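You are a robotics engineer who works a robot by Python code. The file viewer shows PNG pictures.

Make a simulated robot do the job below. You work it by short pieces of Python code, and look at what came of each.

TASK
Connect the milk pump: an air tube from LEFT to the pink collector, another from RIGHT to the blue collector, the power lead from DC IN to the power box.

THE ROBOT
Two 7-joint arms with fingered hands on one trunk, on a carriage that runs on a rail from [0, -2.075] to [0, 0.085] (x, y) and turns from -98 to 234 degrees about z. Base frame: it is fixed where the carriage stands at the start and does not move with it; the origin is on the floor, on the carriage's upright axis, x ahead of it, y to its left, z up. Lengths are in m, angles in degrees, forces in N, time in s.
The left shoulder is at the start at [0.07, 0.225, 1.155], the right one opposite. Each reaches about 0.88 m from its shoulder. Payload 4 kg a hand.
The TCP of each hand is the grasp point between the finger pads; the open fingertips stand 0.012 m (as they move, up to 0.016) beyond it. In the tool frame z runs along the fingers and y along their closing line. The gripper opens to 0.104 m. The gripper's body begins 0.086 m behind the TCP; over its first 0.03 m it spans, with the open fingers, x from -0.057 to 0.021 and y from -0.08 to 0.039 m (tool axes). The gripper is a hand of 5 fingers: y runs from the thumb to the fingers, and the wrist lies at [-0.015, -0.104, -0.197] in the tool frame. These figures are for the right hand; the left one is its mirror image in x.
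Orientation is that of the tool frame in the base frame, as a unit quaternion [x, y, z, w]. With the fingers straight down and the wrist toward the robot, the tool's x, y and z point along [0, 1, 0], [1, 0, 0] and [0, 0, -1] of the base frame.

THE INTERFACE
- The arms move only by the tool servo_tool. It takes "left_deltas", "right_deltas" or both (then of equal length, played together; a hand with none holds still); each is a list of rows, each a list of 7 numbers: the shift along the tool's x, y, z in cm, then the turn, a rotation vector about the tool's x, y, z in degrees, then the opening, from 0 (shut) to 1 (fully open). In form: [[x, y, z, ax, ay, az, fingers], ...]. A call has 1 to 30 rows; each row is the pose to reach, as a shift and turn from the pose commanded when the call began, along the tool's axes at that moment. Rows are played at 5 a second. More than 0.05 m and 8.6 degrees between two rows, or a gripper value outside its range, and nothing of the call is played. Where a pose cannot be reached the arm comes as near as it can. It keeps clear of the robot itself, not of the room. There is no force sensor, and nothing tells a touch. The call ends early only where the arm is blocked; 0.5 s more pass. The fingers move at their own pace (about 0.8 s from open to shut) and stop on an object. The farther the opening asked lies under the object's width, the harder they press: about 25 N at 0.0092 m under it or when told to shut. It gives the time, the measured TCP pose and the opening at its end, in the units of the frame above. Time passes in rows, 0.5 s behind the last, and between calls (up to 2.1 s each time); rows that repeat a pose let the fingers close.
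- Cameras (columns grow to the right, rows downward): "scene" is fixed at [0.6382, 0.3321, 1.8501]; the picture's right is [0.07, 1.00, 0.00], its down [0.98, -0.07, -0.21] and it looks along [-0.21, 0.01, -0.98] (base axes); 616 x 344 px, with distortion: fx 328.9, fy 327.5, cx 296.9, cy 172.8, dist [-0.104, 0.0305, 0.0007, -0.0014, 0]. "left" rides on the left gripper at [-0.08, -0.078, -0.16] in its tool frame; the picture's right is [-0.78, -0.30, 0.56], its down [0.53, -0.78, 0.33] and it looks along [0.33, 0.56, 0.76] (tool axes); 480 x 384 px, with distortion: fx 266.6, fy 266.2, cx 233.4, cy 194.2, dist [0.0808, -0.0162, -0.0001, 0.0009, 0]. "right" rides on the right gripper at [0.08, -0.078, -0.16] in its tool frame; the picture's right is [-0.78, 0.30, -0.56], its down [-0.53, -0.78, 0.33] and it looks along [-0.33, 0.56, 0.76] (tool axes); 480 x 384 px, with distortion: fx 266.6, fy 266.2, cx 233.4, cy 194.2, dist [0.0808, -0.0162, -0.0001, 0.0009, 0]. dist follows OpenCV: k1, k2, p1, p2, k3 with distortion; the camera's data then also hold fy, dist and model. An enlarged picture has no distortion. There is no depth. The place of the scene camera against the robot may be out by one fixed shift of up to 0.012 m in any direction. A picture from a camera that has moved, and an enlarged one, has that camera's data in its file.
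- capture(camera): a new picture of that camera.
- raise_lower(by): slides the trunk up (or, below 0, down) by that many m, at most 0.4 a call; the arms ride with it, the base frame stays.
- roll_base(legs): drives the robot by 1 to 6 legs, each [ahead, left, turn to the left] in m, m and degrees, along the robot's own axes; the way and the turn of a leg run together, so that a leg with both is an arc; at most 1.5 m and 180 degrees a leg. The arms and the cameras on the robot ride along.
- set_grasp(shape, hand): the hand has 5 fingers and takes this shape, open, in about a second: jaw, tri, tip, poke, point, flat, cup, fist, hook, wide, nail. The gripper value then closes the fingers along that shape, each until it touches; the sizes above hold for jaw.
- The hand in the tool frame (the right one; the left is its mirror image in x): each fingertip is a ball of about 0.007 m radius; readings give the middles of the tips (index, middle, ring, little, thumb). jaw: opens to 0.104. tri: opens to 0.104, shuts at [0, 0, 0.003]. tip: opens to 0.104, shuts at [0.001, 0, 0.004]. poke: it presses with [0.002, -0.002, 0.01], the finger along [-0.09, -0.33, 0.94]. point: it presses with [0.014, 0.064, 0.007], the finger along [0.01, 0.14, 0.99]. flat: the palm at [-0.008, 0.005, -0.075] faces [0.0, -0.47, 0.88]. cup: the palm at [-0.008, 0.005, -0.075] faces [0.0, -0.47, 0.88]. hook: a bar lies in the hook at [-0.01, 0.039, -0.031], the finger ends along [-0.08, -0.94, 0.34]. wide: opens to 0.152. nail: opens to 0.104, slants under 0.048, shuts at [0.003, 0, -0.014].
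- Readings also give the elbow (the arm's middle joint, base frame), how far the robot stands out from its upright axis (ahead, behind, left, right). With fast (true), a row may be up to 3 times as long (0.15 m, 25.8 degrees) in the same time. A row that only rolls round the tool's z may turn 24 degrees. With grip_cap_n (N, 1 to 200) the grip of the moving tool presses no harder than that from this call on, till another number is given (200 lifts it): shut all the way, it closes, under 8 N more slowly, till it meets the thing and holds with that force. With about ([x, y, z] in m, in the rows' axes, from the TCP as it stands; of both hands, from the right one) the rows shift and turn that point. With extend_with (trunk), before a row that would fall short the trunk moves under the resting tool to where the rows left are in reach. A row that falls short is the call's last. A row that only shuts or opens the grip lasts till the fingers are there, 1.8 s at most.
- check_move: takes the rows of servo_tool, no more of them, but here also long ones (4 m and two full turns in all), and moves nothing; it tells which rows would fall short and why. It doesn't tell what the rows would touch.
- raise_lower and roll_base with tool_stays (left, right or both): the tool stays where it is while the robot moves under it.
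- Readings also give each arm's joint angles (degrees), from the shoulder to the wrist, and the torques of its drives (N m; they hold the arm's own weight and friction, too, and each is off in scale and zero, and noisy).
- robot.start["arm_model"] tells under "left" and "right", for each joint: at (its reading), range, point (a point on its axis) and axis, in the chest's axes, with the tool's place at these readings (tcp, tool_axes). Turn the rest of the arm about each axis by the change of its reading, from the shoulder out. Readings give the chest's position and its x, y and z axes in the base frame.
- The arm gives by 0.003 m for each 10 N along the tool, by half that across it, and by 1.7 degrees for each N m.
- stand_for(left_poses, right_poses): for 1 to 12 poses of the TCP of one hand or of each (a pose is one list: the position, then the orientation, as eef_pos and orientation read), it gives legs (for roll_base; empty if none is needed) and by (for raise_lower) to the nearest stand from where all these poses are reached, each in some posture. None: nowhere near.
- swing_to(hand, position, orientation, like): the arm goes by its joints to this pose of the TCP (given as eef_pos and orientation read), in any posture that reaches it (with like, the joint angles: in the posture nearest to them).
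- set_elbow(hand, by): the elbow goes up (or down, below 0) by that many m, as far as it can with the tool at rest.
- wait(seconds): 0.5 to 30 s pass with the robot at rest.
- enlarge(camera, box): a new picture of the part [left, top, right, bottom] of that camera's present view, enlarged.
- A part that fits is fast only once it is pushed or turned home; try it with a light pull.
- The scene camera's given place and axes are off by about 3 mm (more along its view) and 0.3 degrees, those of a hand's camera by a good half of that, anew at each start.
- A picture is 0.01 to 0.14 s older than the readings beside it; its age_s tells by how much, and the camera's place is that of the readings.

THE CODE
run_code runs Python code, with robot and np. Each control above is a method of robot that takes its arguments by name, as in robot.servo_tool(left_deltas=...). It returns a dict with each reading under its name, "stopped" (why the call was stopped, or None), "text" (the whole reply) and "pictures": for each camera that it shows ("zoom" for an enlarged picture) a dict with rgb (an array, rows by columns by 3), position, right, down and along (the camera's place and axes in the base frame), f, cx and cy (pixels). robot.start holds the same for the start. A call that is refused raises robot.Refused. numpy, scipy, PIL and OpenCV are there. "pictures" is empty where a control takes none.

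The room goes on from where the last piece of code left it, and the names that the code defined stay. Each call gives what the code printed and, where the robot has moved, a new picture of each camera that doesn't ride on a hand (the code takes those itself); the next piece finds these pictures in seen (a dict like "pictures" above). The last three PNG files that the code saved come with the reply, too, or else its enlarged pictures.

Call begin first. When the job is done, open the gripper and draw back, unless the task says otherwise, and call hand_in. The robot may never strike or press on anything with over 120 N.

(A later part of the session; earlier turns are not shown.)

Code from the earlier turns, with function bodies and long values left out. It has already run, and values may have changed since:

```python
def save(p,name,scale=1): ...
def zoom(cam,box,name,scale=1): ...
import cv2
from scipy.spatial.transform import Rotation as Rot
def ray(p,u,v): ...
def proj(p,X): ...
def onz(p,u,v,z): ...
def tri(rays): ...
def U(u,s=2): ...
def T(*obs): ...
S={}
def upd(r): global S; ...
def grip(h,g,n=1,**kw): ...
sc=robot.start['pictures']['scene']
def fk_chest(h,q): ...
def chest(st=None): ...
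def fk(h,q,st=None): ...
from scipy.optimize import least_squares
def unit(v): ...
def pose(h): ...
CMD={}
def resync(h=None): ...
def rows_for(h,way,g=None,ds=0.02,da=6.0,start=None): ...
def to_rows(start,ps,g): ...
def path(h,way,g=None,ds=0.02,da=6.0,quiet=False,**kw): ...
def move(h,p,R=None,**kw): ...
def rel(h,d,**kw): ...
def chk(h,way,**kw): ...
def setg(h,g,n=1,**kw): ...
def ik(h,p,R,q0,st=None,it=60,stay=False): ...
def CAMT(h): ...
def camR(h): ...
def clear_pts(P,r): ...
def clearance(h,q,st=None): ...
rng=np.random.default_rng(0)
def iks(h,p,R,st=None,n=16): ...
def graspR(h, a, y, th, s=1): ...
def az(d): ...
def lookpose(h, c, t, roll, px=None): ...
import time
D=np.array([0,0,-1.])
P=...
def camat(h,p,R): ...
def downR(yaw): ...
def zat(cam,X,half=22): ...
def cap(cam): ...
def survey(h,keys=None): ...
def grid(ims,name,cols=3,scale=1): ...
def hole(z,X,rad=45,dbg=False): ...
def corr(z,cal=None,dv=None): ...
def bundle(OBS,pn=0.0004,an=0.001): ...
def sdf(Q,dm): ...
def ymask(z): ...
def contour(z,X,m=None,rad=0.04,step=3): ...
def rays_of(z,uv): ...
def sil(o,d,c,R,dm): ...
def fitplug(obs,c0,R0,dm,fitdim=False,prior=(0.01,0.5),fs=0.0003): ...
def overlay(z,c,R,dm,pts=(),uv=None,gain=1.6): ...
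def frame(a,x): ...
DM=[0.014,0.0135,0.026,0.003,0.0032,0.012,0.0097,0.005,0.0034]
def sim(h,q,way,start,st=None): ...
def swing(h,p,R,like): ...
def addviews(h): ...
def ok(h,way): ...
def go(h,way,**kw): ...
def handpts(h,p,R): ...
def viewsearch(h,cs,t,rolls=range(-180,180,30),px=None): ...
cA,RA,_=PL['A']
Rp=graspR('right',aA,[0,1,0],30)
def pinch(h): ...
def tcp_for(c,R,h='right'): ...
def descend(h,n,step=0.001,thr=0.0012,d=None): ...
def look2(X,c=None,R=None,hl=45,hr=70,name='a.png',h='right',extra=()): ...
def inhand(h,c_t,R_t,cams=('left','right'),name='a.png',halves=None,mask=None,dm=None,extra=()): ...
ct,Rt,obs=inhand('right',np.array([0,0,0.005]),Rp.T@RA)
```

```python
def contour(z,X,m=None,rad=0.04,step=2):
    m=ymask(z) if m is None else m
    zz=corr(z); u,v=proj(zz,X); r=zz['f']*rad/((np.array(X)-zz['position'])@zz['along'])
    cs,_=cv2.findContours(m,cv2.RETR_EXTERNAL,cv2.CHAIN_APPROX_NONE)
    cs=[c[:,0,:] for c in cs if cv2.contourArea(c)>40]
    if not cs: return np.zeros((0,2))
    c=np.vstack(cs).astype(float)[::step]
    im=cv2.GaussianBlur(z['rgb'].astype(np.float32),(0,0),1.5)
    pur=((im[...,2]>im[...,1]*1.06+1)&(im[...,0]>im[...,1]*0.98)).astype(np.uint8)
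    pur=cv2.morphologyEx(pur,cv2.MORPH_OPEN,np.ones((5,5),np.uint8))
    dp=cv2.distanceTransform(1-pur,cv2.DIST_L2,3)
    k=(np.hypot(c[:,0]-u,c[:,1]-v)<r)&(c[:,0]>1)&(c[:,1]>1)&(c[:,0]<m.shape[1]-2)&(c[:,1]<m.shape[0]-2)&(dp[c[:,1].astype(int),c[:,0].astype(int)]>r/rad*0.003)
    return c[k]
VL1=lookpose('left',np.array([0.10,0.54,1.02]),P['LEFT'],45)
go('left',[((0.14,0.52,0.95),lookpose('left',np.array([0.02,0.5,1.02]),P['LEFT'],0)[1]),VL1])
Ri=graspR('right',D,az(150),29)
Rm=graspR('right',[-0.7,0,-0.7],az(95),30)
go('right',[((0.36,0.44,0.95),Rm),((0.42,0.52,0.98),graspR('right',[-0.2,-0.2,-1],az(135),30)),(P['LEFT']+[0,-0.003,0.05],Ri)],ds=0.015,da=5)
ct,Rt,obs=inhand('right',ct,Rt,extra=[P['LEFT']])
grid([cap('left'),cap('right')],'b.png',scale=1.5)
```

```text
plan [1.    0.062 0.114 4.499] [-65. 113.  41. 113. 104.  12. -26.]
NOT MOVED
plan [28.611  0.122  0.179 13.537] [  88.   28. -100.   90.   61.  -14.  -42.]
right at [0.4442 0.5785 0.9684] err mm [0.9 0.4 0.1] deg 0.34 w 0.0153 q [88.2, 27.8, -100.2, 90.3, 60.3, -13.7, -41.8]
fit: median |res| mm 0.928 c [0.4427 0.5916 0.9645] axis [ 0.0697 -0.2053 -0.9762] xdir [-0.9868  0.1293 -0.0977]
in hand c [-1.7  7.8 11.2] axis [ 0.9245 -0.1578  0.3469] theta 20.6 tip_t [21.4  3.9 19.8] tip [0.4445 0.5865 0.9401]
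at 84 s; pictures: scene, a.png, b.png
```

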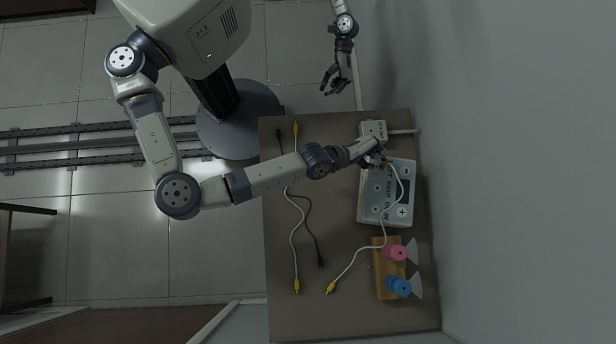

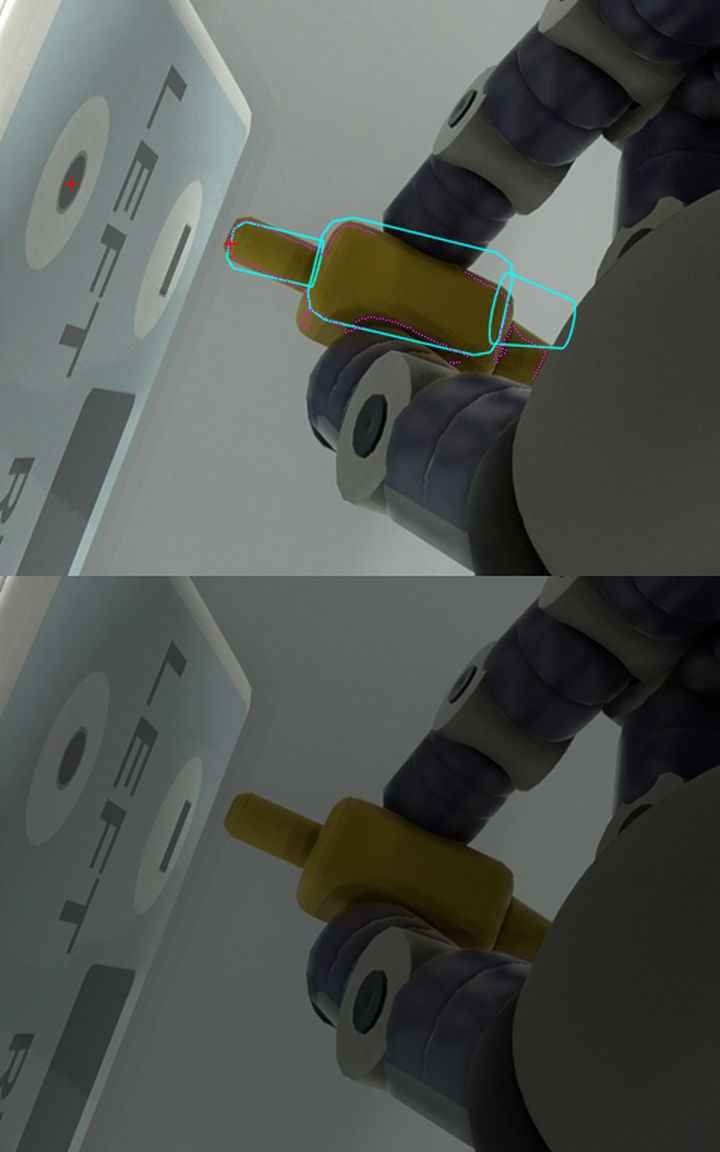

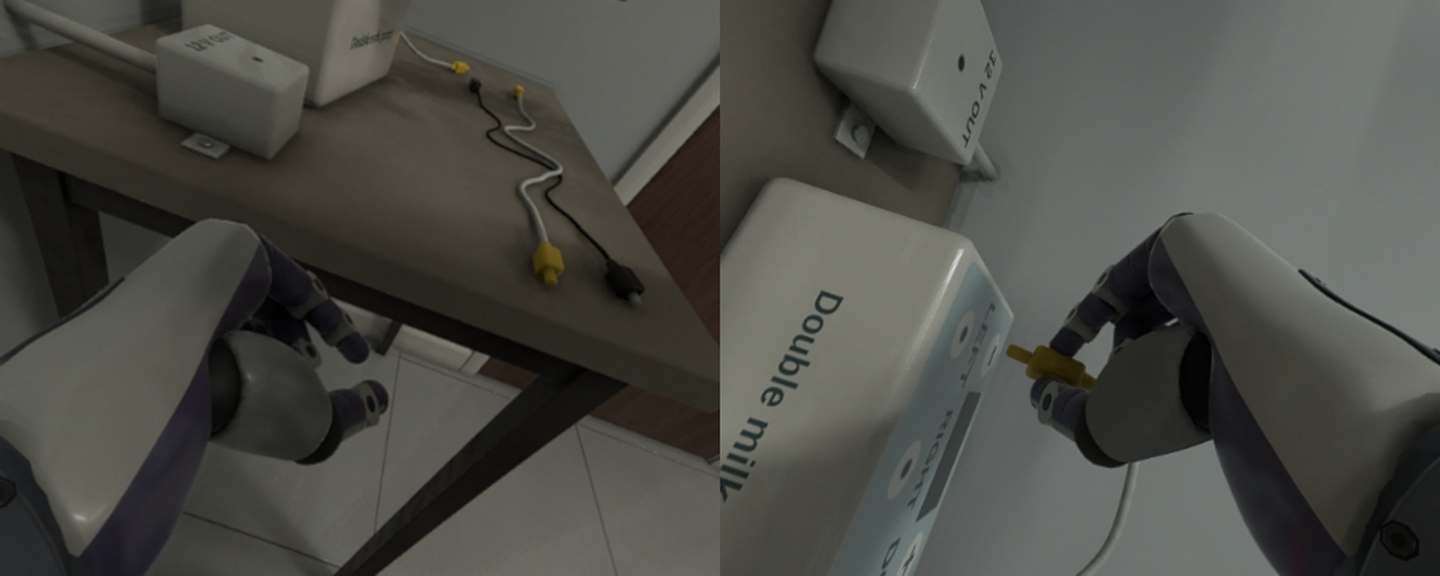

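```python
R0=CMD['left'][1]
for ro in (0,20,45):
  for cam in [(0.10,0.54,1.02),(0.08,0.56,1.03)]:
    VL1=lookpose('left',np.array(cam),P['LEFT'],ro)
    way=[((0.17,0.54,0.92),R0),VL1]
    print(ro,cam,VL1[0],clear_pts(handpts('left',*VL1),0.012)); ok('left',way)
VL1=lookpose('left',np.array((0.08,0.56,1.03)),P['LEFT'],20)
chk('left',[((0.17,0.54,0.92),R0),VL1]);
```

```text
0 (0.1, 0.54, 1.02) [0.2416 0.6066 0.9033] 0.03058182393749506
plan [24.478  0.066  0.163 20.273] [ 11.  59. -23. 113.  78. -20.  13.]
0 (0.08, 0.56, 1.03) [0.224  0.6177 0.9116] 0.045372593799637886
plan [24.478  0.053  0.163 26.069] [  9.  59. -17. 110.  95. -26.  -4.]
20 (0.1, 0.54, 1.02) [0.245  0.6281 0.9236] 0.04477390637977917
plan [24.478  0.064  0.163 24.844] [ 16.  59. -22. 112.  79. -25.  -6.]
20 (0.08, 0.56, 1.03) [0.229  0.639  0.9318] 0.03786569066067304
plan [24.478  0.04   0.163 27.828] [ 14.  58. -16. 109.  93. -31. -20.]
45 (0.1, 0.54, 1.02) [0.2529 0.6433 0.9564] 0.05531546401459532
plan [24.478  0.062  0.163 27.828] [ 22.  59. -23. 113.  76. -29. -24.]
45 (0.08, 0.56, 1.03) [0.2382 0.6537 0.9645] 0.0445589528007906
plan [24.478  0.039  0.163 27.828] [ 21.  59. -17. 110.  89. -35. -37.]
every row is in reach
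left fingertips at the last pose, as now bent (base frame): [[0.241, 0.64, 0.935], [0.196, 0.651, 0.964], [0.187, 0.667, 0.965], [0.181, 0.678, 0.968], [0.221, 0.635, 0.921]]
at 85 s; pictures: scene
```

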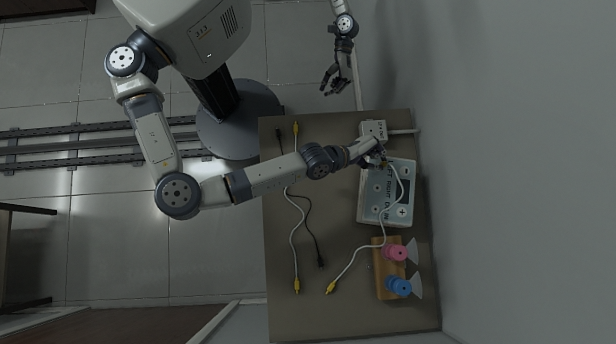

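```python
VL1=lookpose('left',np.array((0.10,0.54,1.02)),P['LEFT'],20)
go('left',[((0.17,0.54,0.92),R0),VL1])
ct=np.array([-0.002,0.001,0.006]); Rt=Rp.T@RA
ct,Rt,obs=inhand('right',ct,Rt,extra=[P['LEFT']])
grid([cap('left'),cap('right')],'b.png',scale=1.5)
```

```text
plan [24.478  0.064  0.163 24.844] [ 16.  59. -22. 112.  79. -25.  -6.]
left at [0.2448 0.6286 0.9229] err mm [-0.2  0.5 -0.7] deg 0.43 w 0.0102 q [15.3, 58.2, -21.5, 111.6, 80.1, -24.7, -7.6]
fit: median |res| mm 1.152 c [0.4458 0.583  0.966 ] axis [-0.1218  0.1105 -0.9864] xdir [-0.8984  0.4102  0.1569]
in hand c [-0.3  0.9  5.4] axis [0.845  0.1646 0.5088] theta 31.1 tip_t [20.9  5.1 18.1] tip [0.4427 0.5858 0.9414]
at 89 s; pictures: scene, a.png, b.png
```

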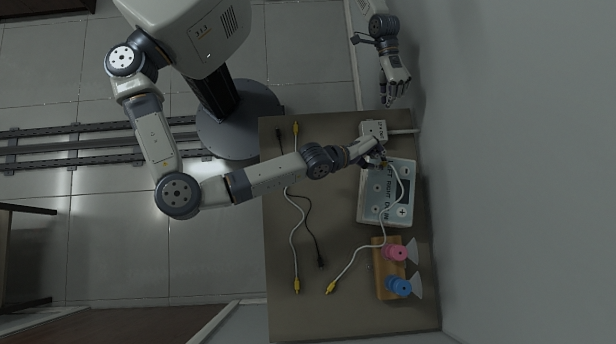

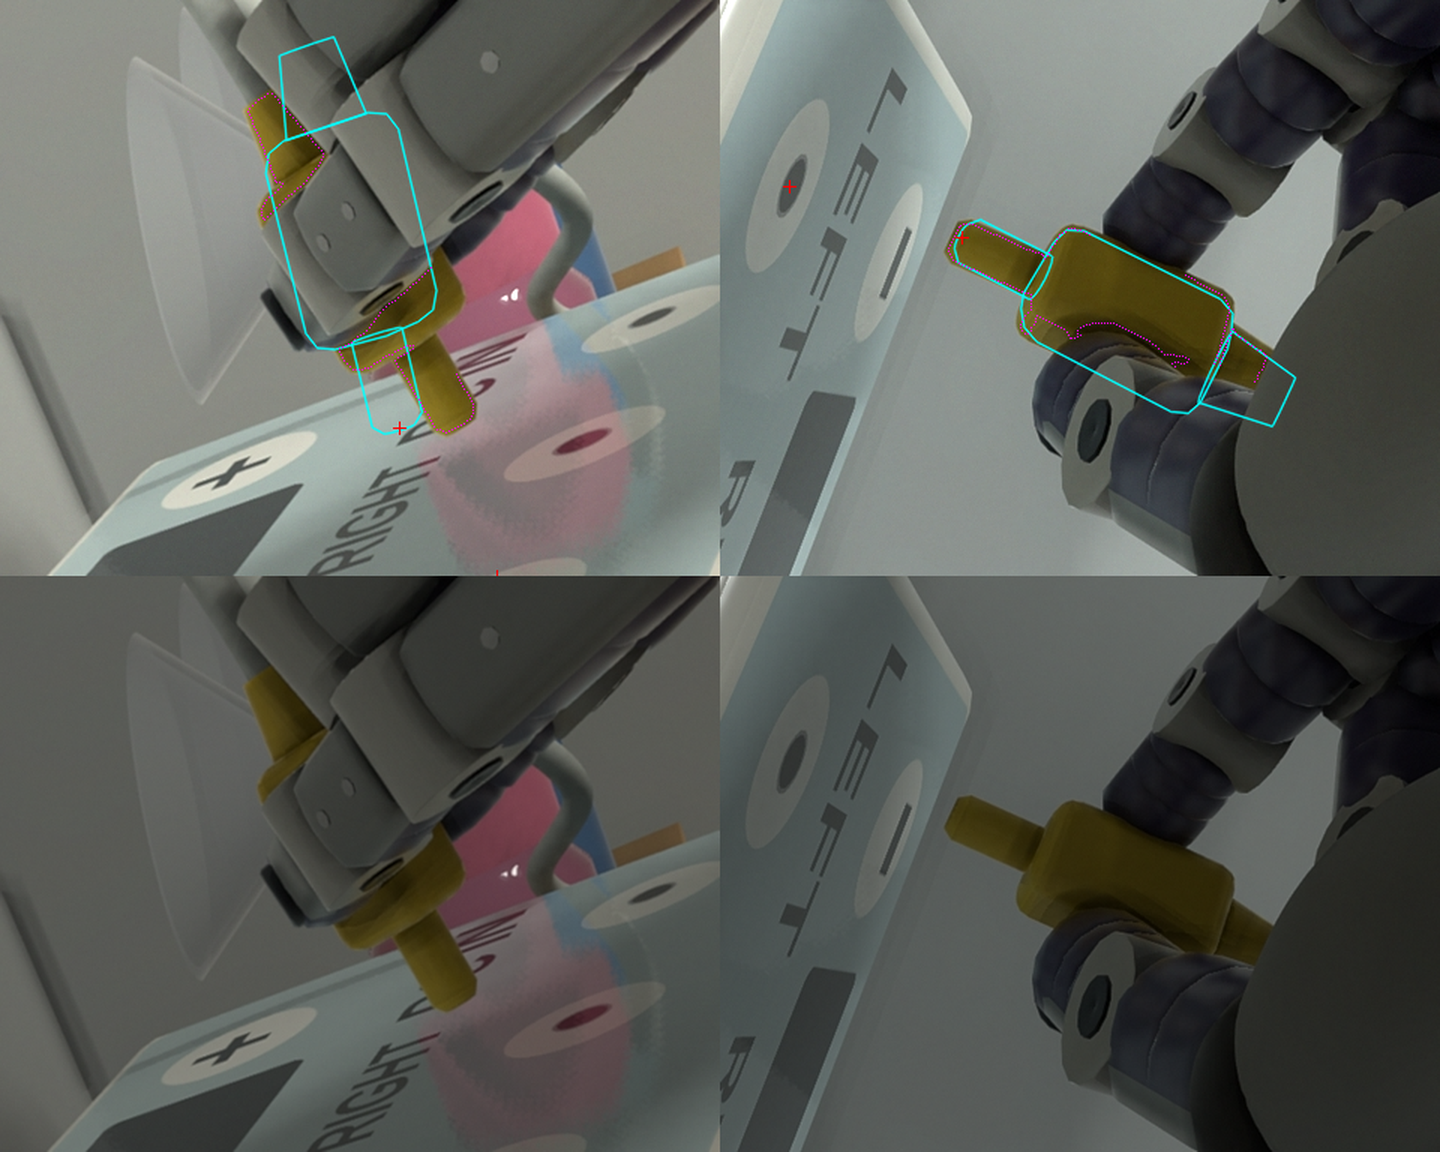

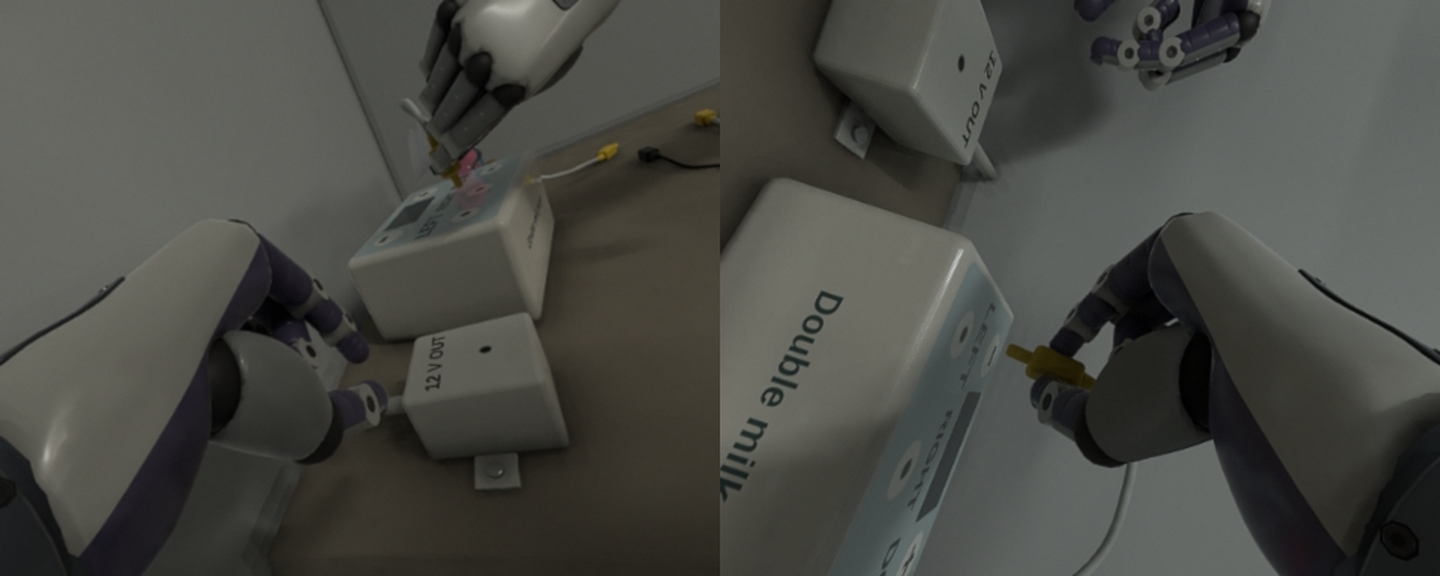

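```python
def ymask(z):
    im=cv2.GaussianBlur(z['rgb'].astype(np.float32),(0,0),0.8); R_,G_,B_=im[...,0],im[...,1],im[...,2]
    s=(R_-B_)/(R_+B_+3); core=((s>0.5)&(G_>0.66*R_)&(G_<1.0*R_)&(R_>14)).astype(np.uint8)
    core=cv2.morphologyEx(core,cv2.MORPH_OPEN,np.ones((3,3),np.uint8))
    c=G_-B_; k=np.ones((7,7),np.uint8)
    near=cv2.dilate(core,k); mx=cv2.dilate(c*core,k); mn=np.clip(cv2.erode(c,k),0,None)
    m=((core>0)&(cv2.erode(core,k)>0))|((near>0)&(c>0.5*(mx+mn)))|((s>0.62)&(core>0))
    return cv2.morphologyEx(m.astype(np.uint8),cv2.MORPH_CLOSE,np.ones((5,5),np.uint8))
def fitplug(obs,c0,R0,dm,fitdim=False,prior=(0.01,0.5),fs=0.0003,scales=(0.001,0.0005,0.00025)):
    rs=[rays_of(z,uv) for z,uv in obs if len(uv)]
    def un(x): return c0+x[:3],Rot.from_rotvec(x[3:6]*50).as_matrix()@R0,(np.array(dm)+x[6:] if fitdim else dm)
    def f(x,s):
        c,R,d_=un(x); r=np.concatenate([sil(o,d,c,R,d_) for o,d in rs])
        if s is None: return r
        r=np.where(r<0,r/np.sqrt(1+(r/s)**2),np.sign(r)*3*s*np.sqrt(np.log1p((r/(3*s))**2)))
        return np.r_[r,x[:3]/prior[0]*0.001,x[3:6]*50/prior[1]*0.001,x[6:]*0.1]
    x=np.zeros(15 if fitdim else 6)
    for s_ in scales:
        x=least_squares(f,x,args=(s_,),x_scale=0.001,max_nfev=40).x
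    c,R,d_=un(x); r=f(x,None); print('fit: inliers',round((np.abs(r)<0.0003).mean(),2),'c',c,'axis',R[:,2],'xdir',R[:,0])
    return c,R,d_
def TT(*o,s=1.5):
    X,e=tri([ray(corr(z),U(u,s),U(v,s)) for z,u,v in o]); print('tri',X,np.round(e*1000,2)); return X
zl,zr=obs[0][0],obs[1][0]
tip=TT((zl,459,424),(zr,953-720,240)); b=TT((zl,290,175),(zr,1220-720,352))
a=unit(tip-b); print(a,np.linalg.norm(tip-b))
p,R=pose('right')
ct,Rt,obs=inhand('right',R.T@(tip-a*0.025-p),R.T@frame(a,R[:,1]),extra=[P['LEFT']])
```

```text
tri [0.4425 0.5789 0.9403] [1.27 1.27]
tri [0.446  0.5873 0.9772] [1.72 1.72]
[-0.0919 -0.2219 -0.9707] 0.037989589167368235
fit: inliers 0.21 c [0.4436 0.584  0.9632] axis [-0.0385 -0.2321 -0.9719] xdir [-0.8875  0.4549 -0.0735]
in hand c [2.3 3.3 6.5] axis [ 0.9572 -0.078   0.2786] theta 16.2 tip_t [26.2  1.3 13.4] tip [0.4427 0.5782 0.9389]
at 89 s; pictures: a.png
```

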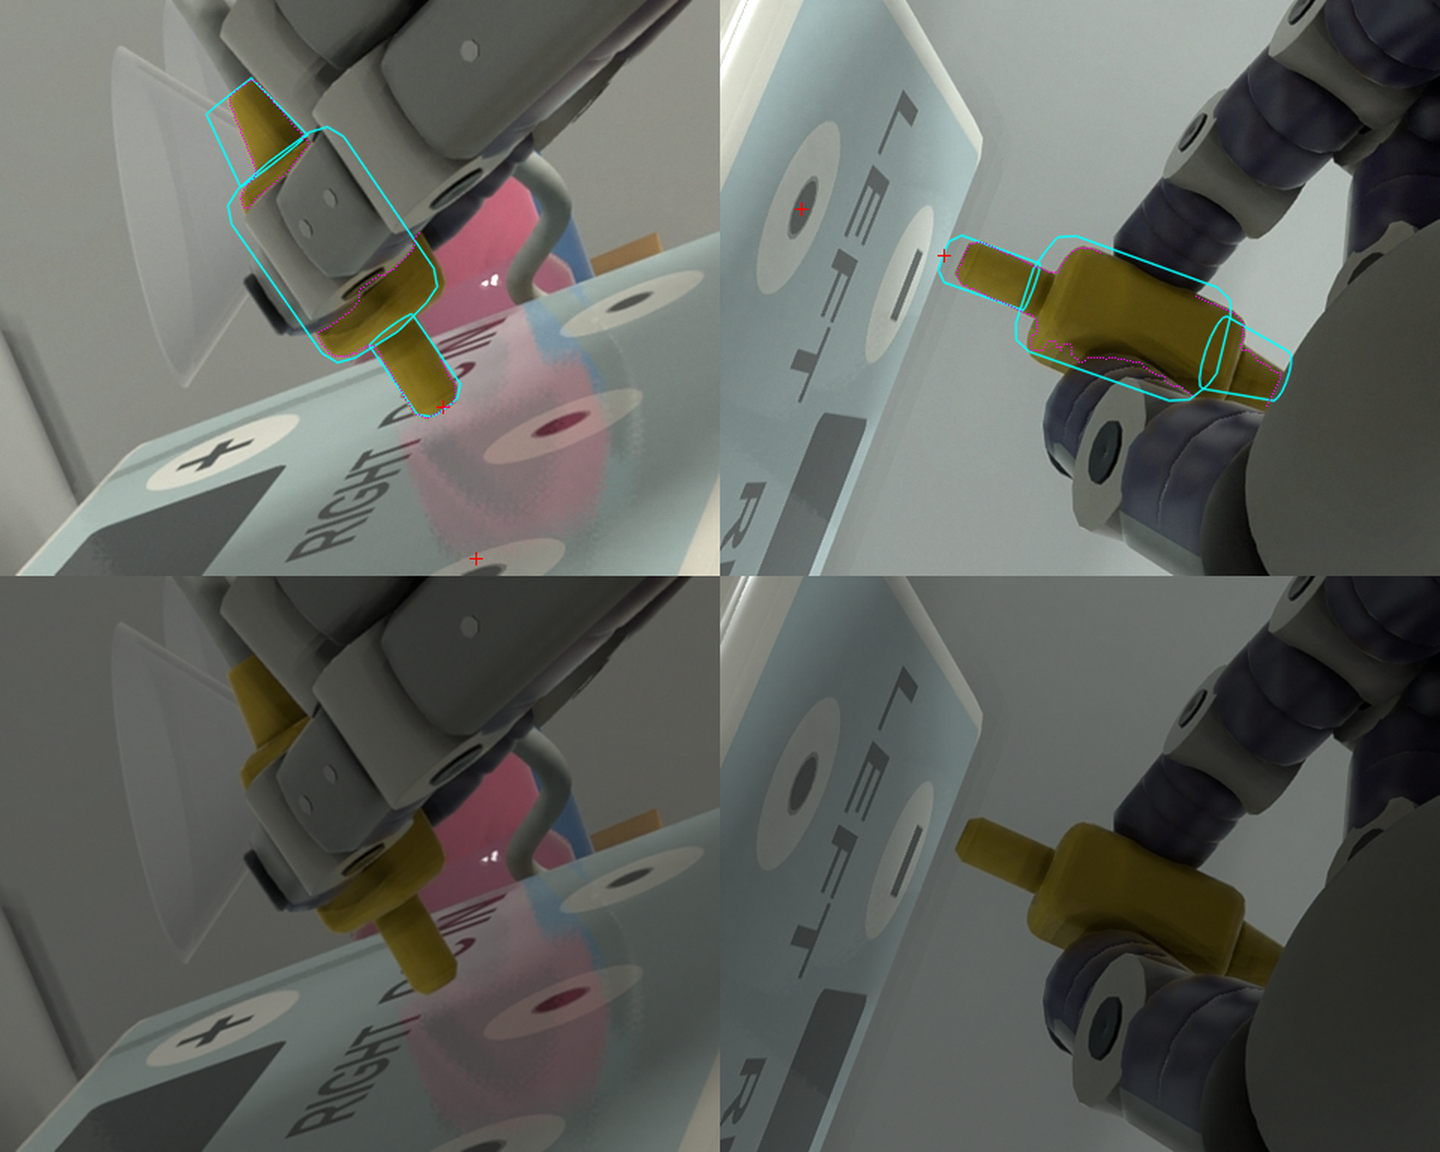

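```python
_corr=corr
SH={}
def corr(z,cal=None,dv=None):
    c=_corr(z,cal,dv)
    if z.get('shift') is not None: c['position']=c['position']+z['shift']
    return c
def hole2(z,X,r=0.0042,search=0.004):
    # best shift of a dark disc (in the socket's plane) against its surround
    zz=corr(z); im=cv2.GaussianBlur(z['rgb'].astype(np.float32).mean(axis=2),(0,0),0.7)
    ym=cv2.dilate(ymask(z),np.ones((5,5),np.uint8))>0
    th=np.linspace(0,2*np.pi,48,endpoint=False); ring=lambda rr:np.array([proj(zz,X+rr*np.array([np.cos(t),np.sin(t),0])) for t in th])
    u0=proj(zz,X); a=ring(r-0.0009); b=ring(r+0.0009); n=int(search*zz['f']/((X-zz['position'])@zz['along']))
    du,dv=np.meshgrid(np.arange(-n,n+.1,0.5),np.arange(-n,n+.1,0.5)); du=du.ravel()[:,None]; dv=dv.ravel()[:,None]
    def smp(img,pts): return cv2.remap(img,(pts[:,0]+du).astype(np.float32),(pts[:,1]+dv).astype(np.float32),cv2.INTER_LINEAR,borderMode=cv2.BORDER_REPLICATE)
    A,B=smp(im,a),smp(im,b); w=1-np.maximum(smp(ym.astype(np.float32),a),smp(ym.astype(np.float32),b))
    sc_=(((B-A)/(B+A+2))*w).sum(axis=1)/np.maximum(w.sum(axis=1),20)
    k=sc_>sc_.max()*0.97
    return u0+[du[k].mean(),dv[k].mean()],sc_.max()
def anchor(cam,X,r=0.0042):
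    dist=np.linalg.norm(X-(sc['position'] if cam=='scene' else camat(cam,*pose(cam))['position']))
    z=zat(cam,X,max(30,266*0.03/dist)); uv,s=hole2(z,X,r); o,d=ray(corr(z),*uv); v=X-o; sh=v-d*(v@d)
    print(cam,'anchor shift mm',np.round(sh*1000,1),'score',round(float(s),2)); z['shift']=sh; SH[cam]=sh; return z
def ringpts(X,r=0.0042): return [X+r*np.array([np.cos(t),np.sin(t),0]) for t in np.linspace(0,2*np.pi,4,endpoint=False)]
def measure(h,ct,Rt,X,cams=('left','right'),dm=None,mask=None,anch=True,r=0.0042,name='a.png'):
    dm=DM if dm is None else dm
    p,R=pose(h); c0=p+R@ct; obs=[]; az_=[]
    for cam in cams:
        if anch is True or (anch and cam in anch): az_.append(anchor(cam,X,r))
        dist=np.linalg.norm(c0-(sc['position'] if cam=='scene' else camat(cam,*pose(cam))['position']))
        z=zat(cam,c0+R@Rt[:,2]*0.012,max(30,266*0.04/dist)); z['shift']=SH.get(cam)
        obs.append((z,contour(z,c0,None if mask is None else mask(z))))
    c,Rr,_=fitplug(obs,c0,R@Rt,dm); tip=c+Rr[:,2]*(dm[2]/2+dm[5])
    grid([overlay(z,c,Rr,dm,[tip,X],uv) for z,uv in obs]+[overlay(z,None,None,dm,[X]+ringpts(X,r)) for z in az_],name,cols=len(obs),scale=1.5)
    ct,Rt=R.T@(c-p),R.T@Rr
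    print('in hand c',np.round(ct*1000,1),'axis',Rt[:,2],'| tip-hole mm',np.round((tip-X)*1000,1),'tilt',round(np.degrees(np.arccos(-Rr[2,2])),1))
    return ct,Rt,obs
ct,Rt,obs=measure('right',ct,Rt,P['LEFT'])
```

```text
left anchor shift mm [ 0.9 -1.3  2.4] score 0.29
right anchor shift mm [ 0.2 -0.1 -0.2] score 0.26
fit: inliers 0.33 c [0.4445 0.5827 0.9657] axis [-0.0872 -0.2387 -0.9672] xdir [-0.9951  0.0657  0.0735]
in hand c [0.5 1.9 4.7] axis [ 0.9675 -0.0391  0.2499] | tip-hole mm [-1.  -4.4 23.3] tilt 14.7
at 89 s; pictures: a.png
```

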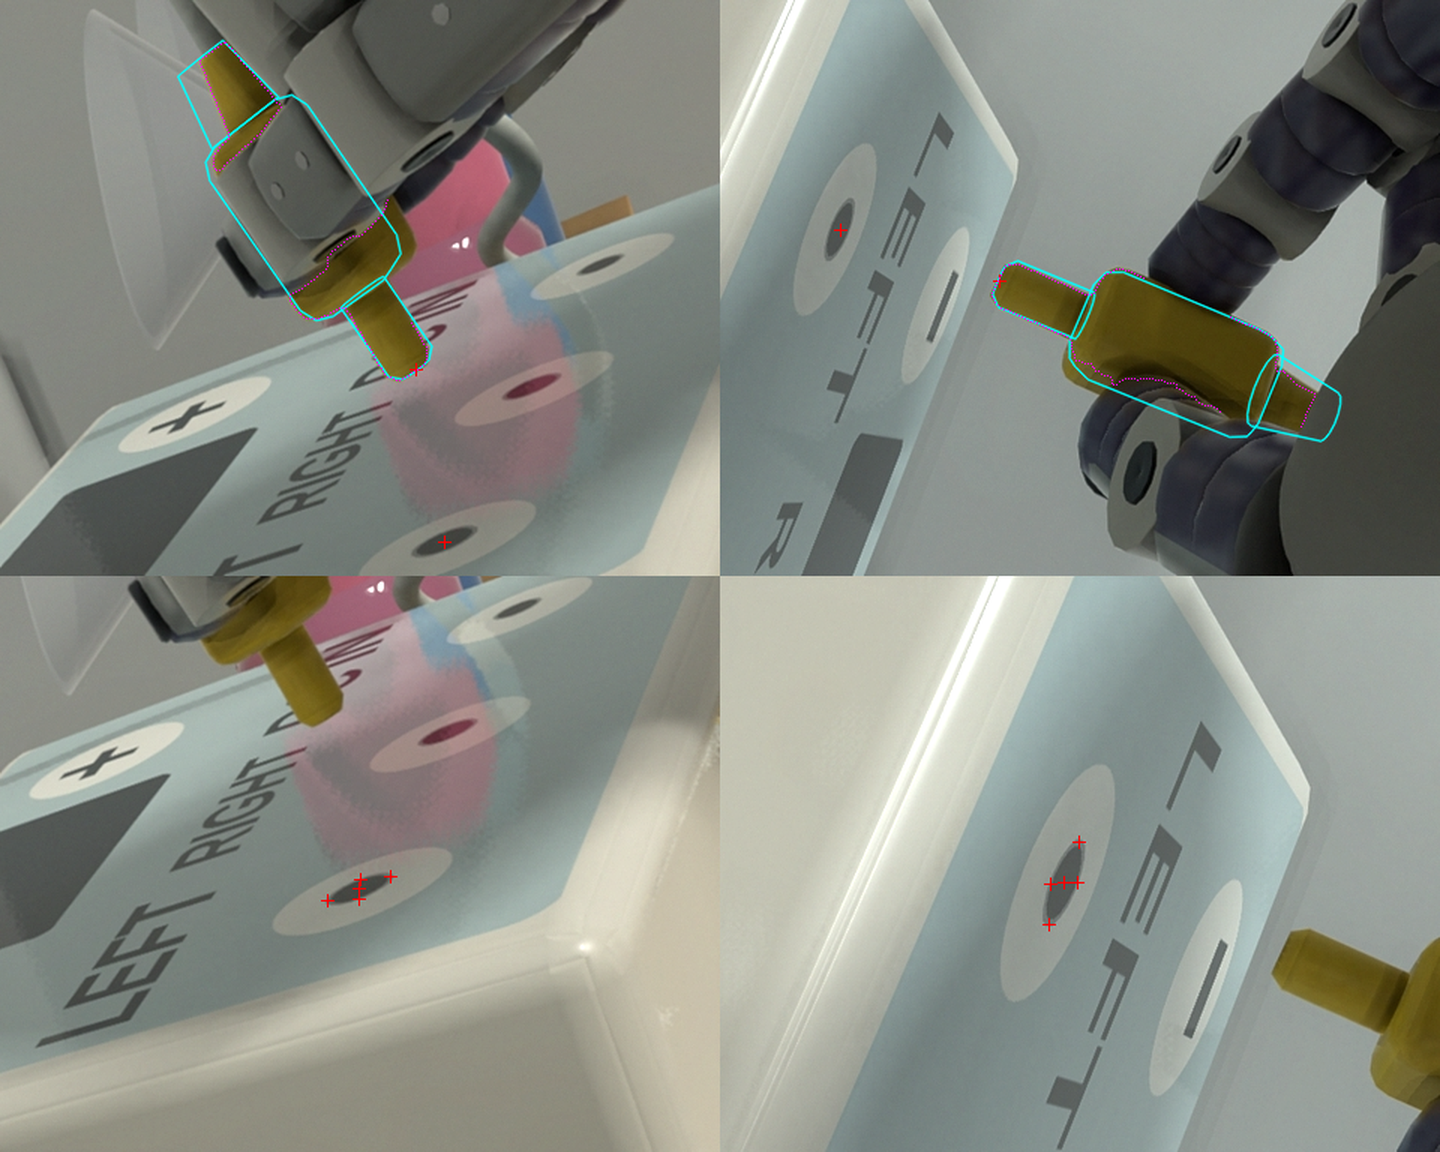

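```python
def contour(z,X,m=None,rad=0.04,step=2):
    m=ymask(z) if m is None else m
    zz=corr(z); u,v=proj(zz,X); r=zz['f']*rad/((np.array(X)-zz['position'])@zz['along'])
    cs,_=cv2.findContours(m,cv2.RETR_EXTERNAL,cv2.CHAIN_APPROX_NONE)
    cs=[c[:,0,:] for c in cs if cv2.contourArea(c)>40]
    if not cs: return np.zeros((0,2))
    c=np.vstack(cs).astype(float)[::step]
    im=cv2.GaussianBlur(z['rgb'].astype(np.float32),(0,0),1.5)
    pur=((im[...,2]>im[...,1]*1.06+1)&(im[...,0]>im[...,1]*0.98)&(im[...,2]>im[...,0]*0.95)).astype(np.uint8)
    pur=cv2.morphologyEx(pur,cv2.MORPH_OPEN,np.ones((5,5),np.uint8))
    dp=cv2.distanceTransform(1-pur,cv2.DIST_L2,3)
    k=(np.hypot(c[:,0]-u,c[:,1]-v)<r)&(c[:,0]>1)&(c[:,1]>1)&(c[:,0]<m.shape[1]-2)&(c[:,1]<m.shape[0]-2)&(dp[c[:,1].astype(int),c[:,0].astype(int)]>r/rad*0.002)
    return c[k]
TS=np.arange(-0.03,0.0301,0.001)
def fitplug(obs,c0,R0,dm,prior=(0.01,0.5),starts=6,scales=(0.0006,0.0003)):
    rs=[rays_of(z,uv) for z,uv in obs if len(uv)]
    L=dm[2]/2+dm[5]; t0=c0+R0[:,2]*L
    def un(x):
        R=Rot.from_rotvec(x[3:6]*50).as_matrix()@R0; return t0+x[:3]-R[:,2]*L,R
    def f(x,s):
        c,R=un(x); r=np.concatenate([sil(o,d,c,R,dm) for o,d in rs])
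        if s is None: return r
        r=np.where(r<0,r/np.sqrt(1+(r/s)**2),np.sign(r)*2*s*np.sqrt(np.log1p((r/(2*s))**2)))
        return np.r_[r,x[:3]/prior[0]*0.001,x[3:6]*50/prior[1]*0.001]
    best=None
    for k in range(starts):
        x=np.zeros(6)
        if k: x[3:]=(rng.normal(0,0.08,3)+R0[:,2]*rng.normal(0,0.25))/50; x[:3]=rng.normal(0,0.0007,3)
        for s_ in ((0.0015,) if k==1 else ())+tuple(scales):
            s=least_squares(f,x,args=(s_,),x_scale=0.001,max_nfev=20); x=s.x
        if best is None or s.cost<best[0]: best=(s.cost,x)
    x=best[1]; c,R=un(x); r=f(x,None); print('fit: inliers',round((np.abs(r)<0.0003).mean(),2),'c',c,'axis',R[:,2],'xdir',R[:,0])
    return c,R,dm
t0=time.time(); ct,Rt,obs=measure('right',ct,Rt,P['LEFT']); print(time.time()-t0)
```

```text
left anchor shift mm [ 0.9 -1.3  2.4] score 0.29
right anchor shift mm [ 0.2 -0.1 -0.2] score 0.26
fit: inliers 0.5 c [0.4453 0.5814 0.9658] axis [-0.1133 -0.1574 -0.981 ] xdir [-0.8793  0.4756  0.0252]
in hand c [0.7 0.5 4. ] axis [0.9514 0.0241 0.3069] | tip-hole mm [-0.8 -3.6 23. ] tilt 11.2
12.470168828964233
at 89 s; pictures: a.png
```

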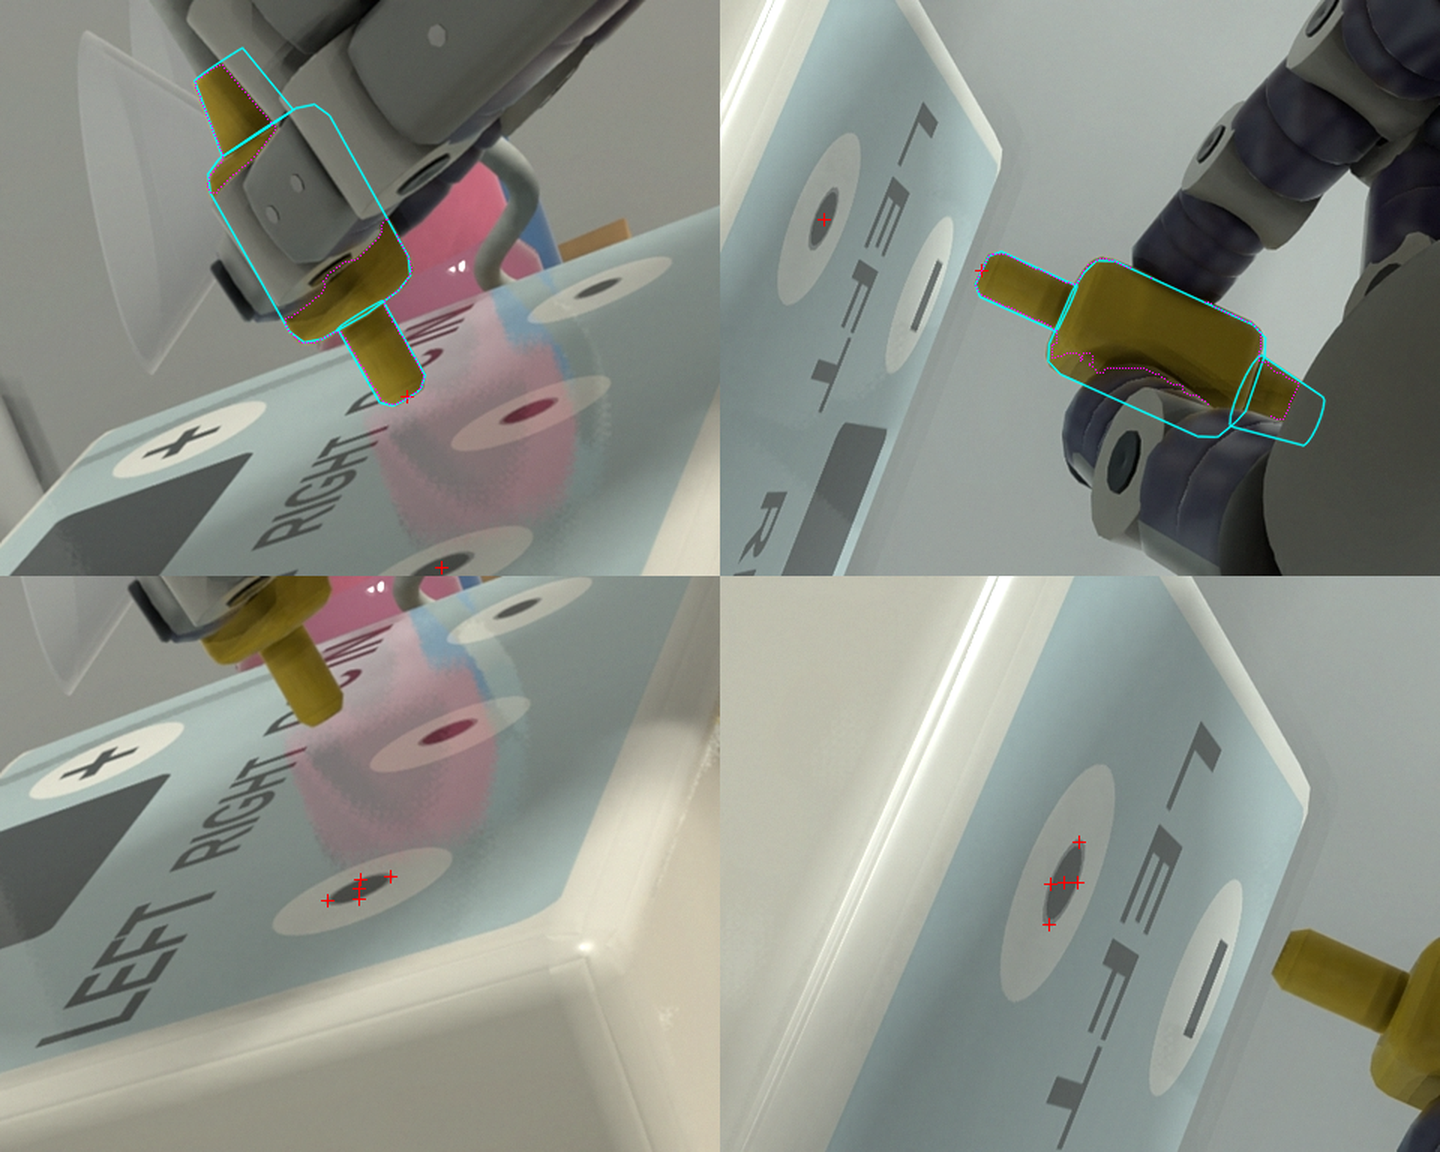

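```python
def rot_to(a,b):
    v=np.cross(a,b); s=np.linalg.norm(v)
    return np.eye(3) if s<1e-9 else Rot.from_rotvec(v/s*np.arctan2(s,np.dot(a,b))).as_matrix()
def align(h,ct,Rt,X,gap,dm=None,rot=True,**kw):
    dm=DM if dm is None else dm
    p,R=pose(h); tt=ct+Rt[:,2]*(dm[2]/2+dm[5]); dR=rot_to(R@Rt[:,2],D) if rot else np.eye(3)
    Rn=dR@R; pn=X+[0,0,gap]-Rn@tt
    kw.setdefault('ds',0.006); kw.setdefault('da',3)
    okk=move(h,CMD[h][0]+(pn-p),dR@CMD[h][1],**kw)
    p,R=pose(h); print('   expected tip-hole',np.round((p+R@tt-X)*1000,1)); return okk
align('right',ct,Rt,P['LEFT'],0.006)
ct,Rt,obs=measure('right',ct,Rt,P['LEFT'])
grid([cap('left'),cap('right')],'b.png',scale=1.5)
```

```text
right at [0.4423 0.5786 0.9504] err mm [ 1.2  1.2 -0.7] deg 0.5 w 0.0151 q [70.6, 29.3, -84.5, 92.6, 33.9, -15.4, -39.7]
   expected tip-hole [0.5 0.8 5.2]
left anchor shift mm [ 0.9 -1.4  2.4] score 0.27
right anchor shift mm [-0.6  0.2  1.9] score 0.05
fit: inliers 0.36 c [0.4432 0.581  0.9499] axis [-0.0043  0.0036 -1.    ] xdir [-0.8927  0.4506  0.0055]
in hand c [-0.4  0.4  2.5] axis [0.9506 0.0335 0.3085] | tip-hole mm [-0.2 -0.   6.7] tilt 0.3
at 93 s; pictures: scene, a.png, b.png
```

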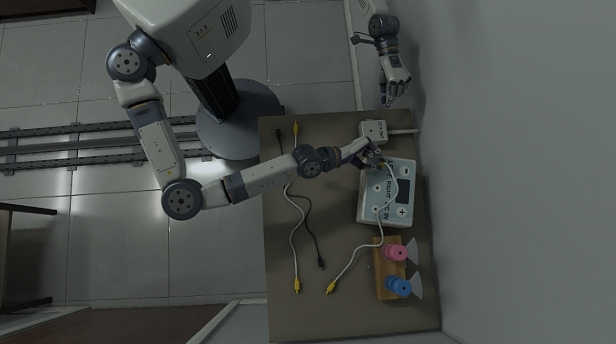

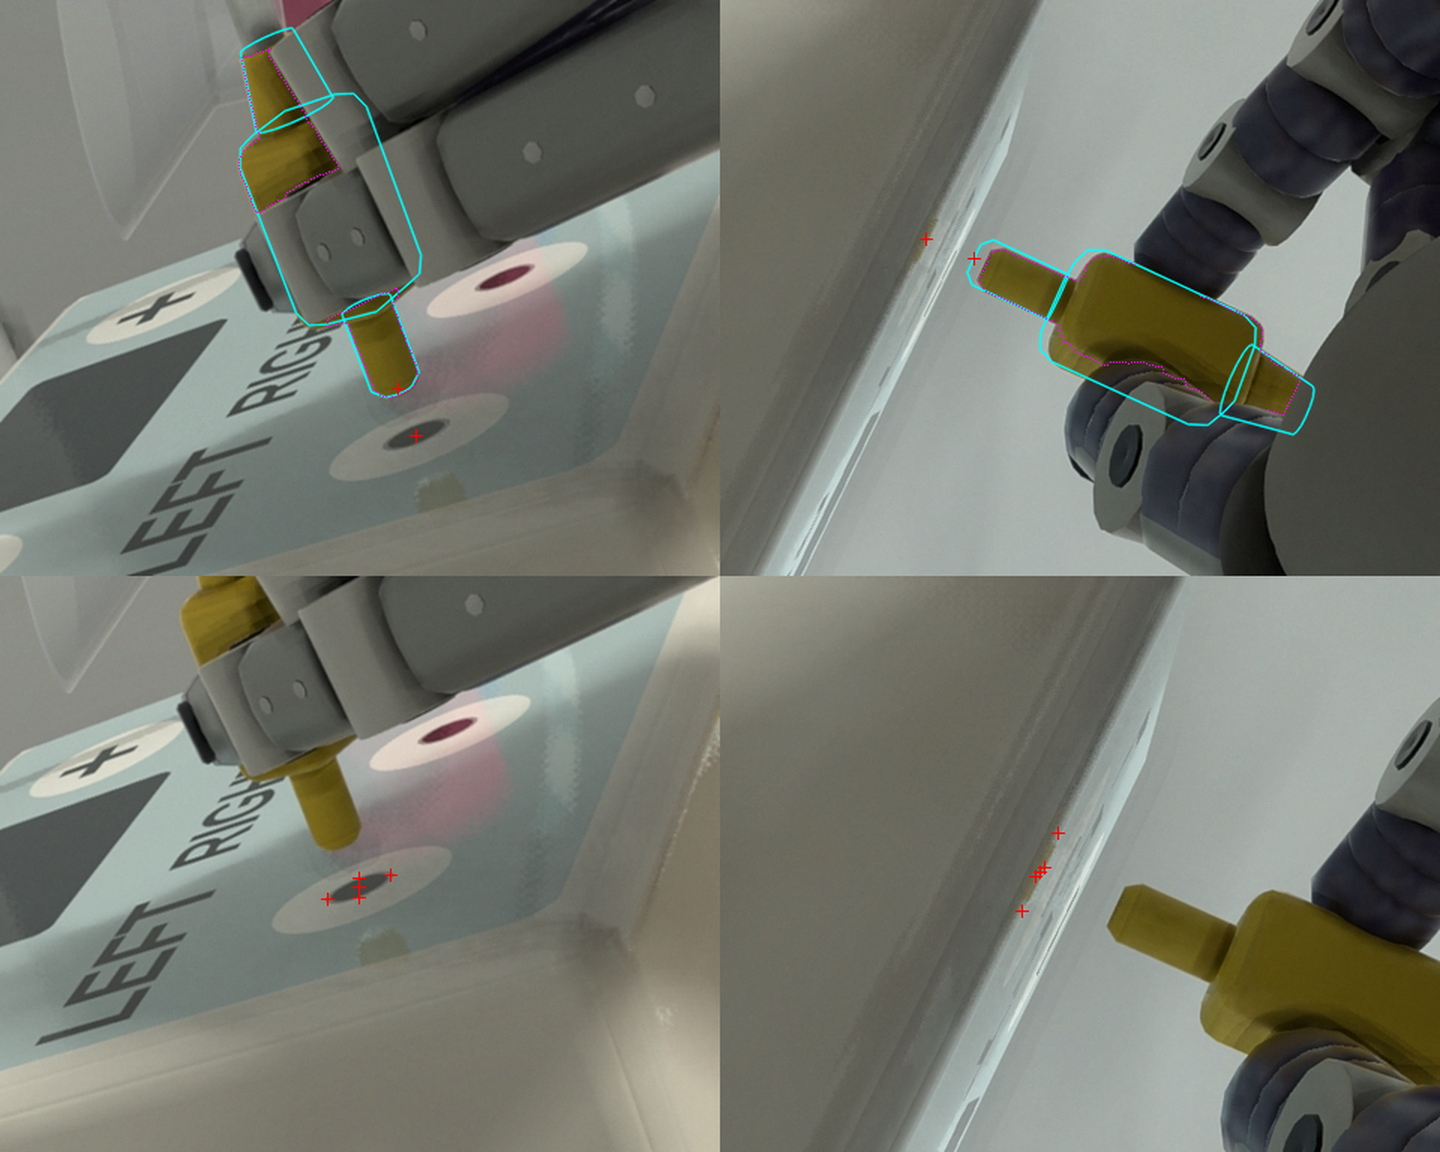

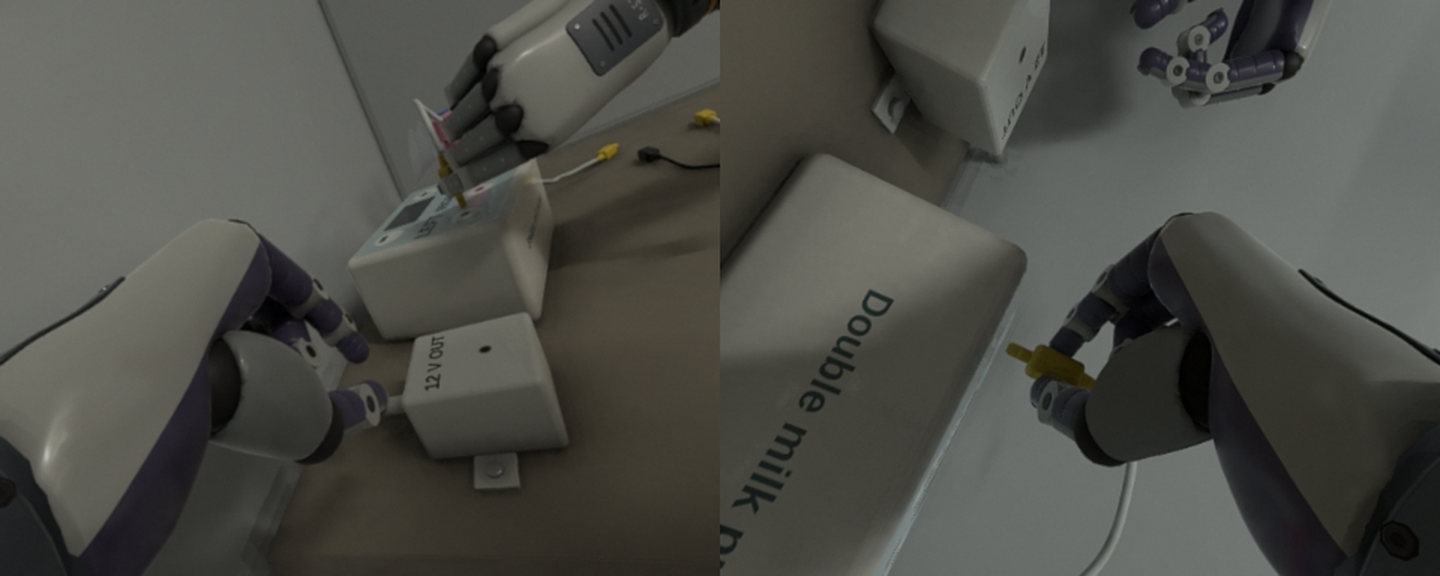

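```python
SH['right']=np.array([0.0002,-0.0001,-0.0002])
ct=np.array([0.7,0.5,4.0])/1000
ct,Rt,obs=measure('right',ct,Rt,P['LEFT'],anch=('left',))
align('right',ct,Rt,P['LEFT'],0.002,rot=False)
ct,Rt,obs=measure('right',ct,Rt,P['LEFT'],anch=False)
```

```text
left anchor shift mm [ 0.9 -1.4  2.4] score 0.26
fit: inliers 0.5 c [0.4444 0.5811 0.9491] axis [-0.0444 -0.0576 -0.9974] xdir [-0.8299  0.5579  0.0047]
in hand c [ 0.3 -0.5  3.4] axis [0.9705 0.0375 0.2383] | tip-hole mm [-0.1 -1.5  5.9] tilt 4.2
right at [0.4431 0.5797 0.9447] err mm [ 2.   0.8 -2.5] deg 0.47 w 0.0151 q [70.2, 29.0, -84.5, 92.0, 33.6, -15.0, -39.8]
   expected tip-hole [ 0.7 -0.4  0.2]
fit: inliers 0.5 c [0.4453 0.5823 0.9453] axis [-0.0418 -0.0622 -0.9972] xdir [-0.8265  0.5629 -0.0005]
in hand c [-1.6 -0.6  3. ] axis [0.9711 0.0323 0.2366] | tip-hole mm [ 1.  -0.3  2.1] tilt 4.3
at 95 s; pictures: scene, a.png
```

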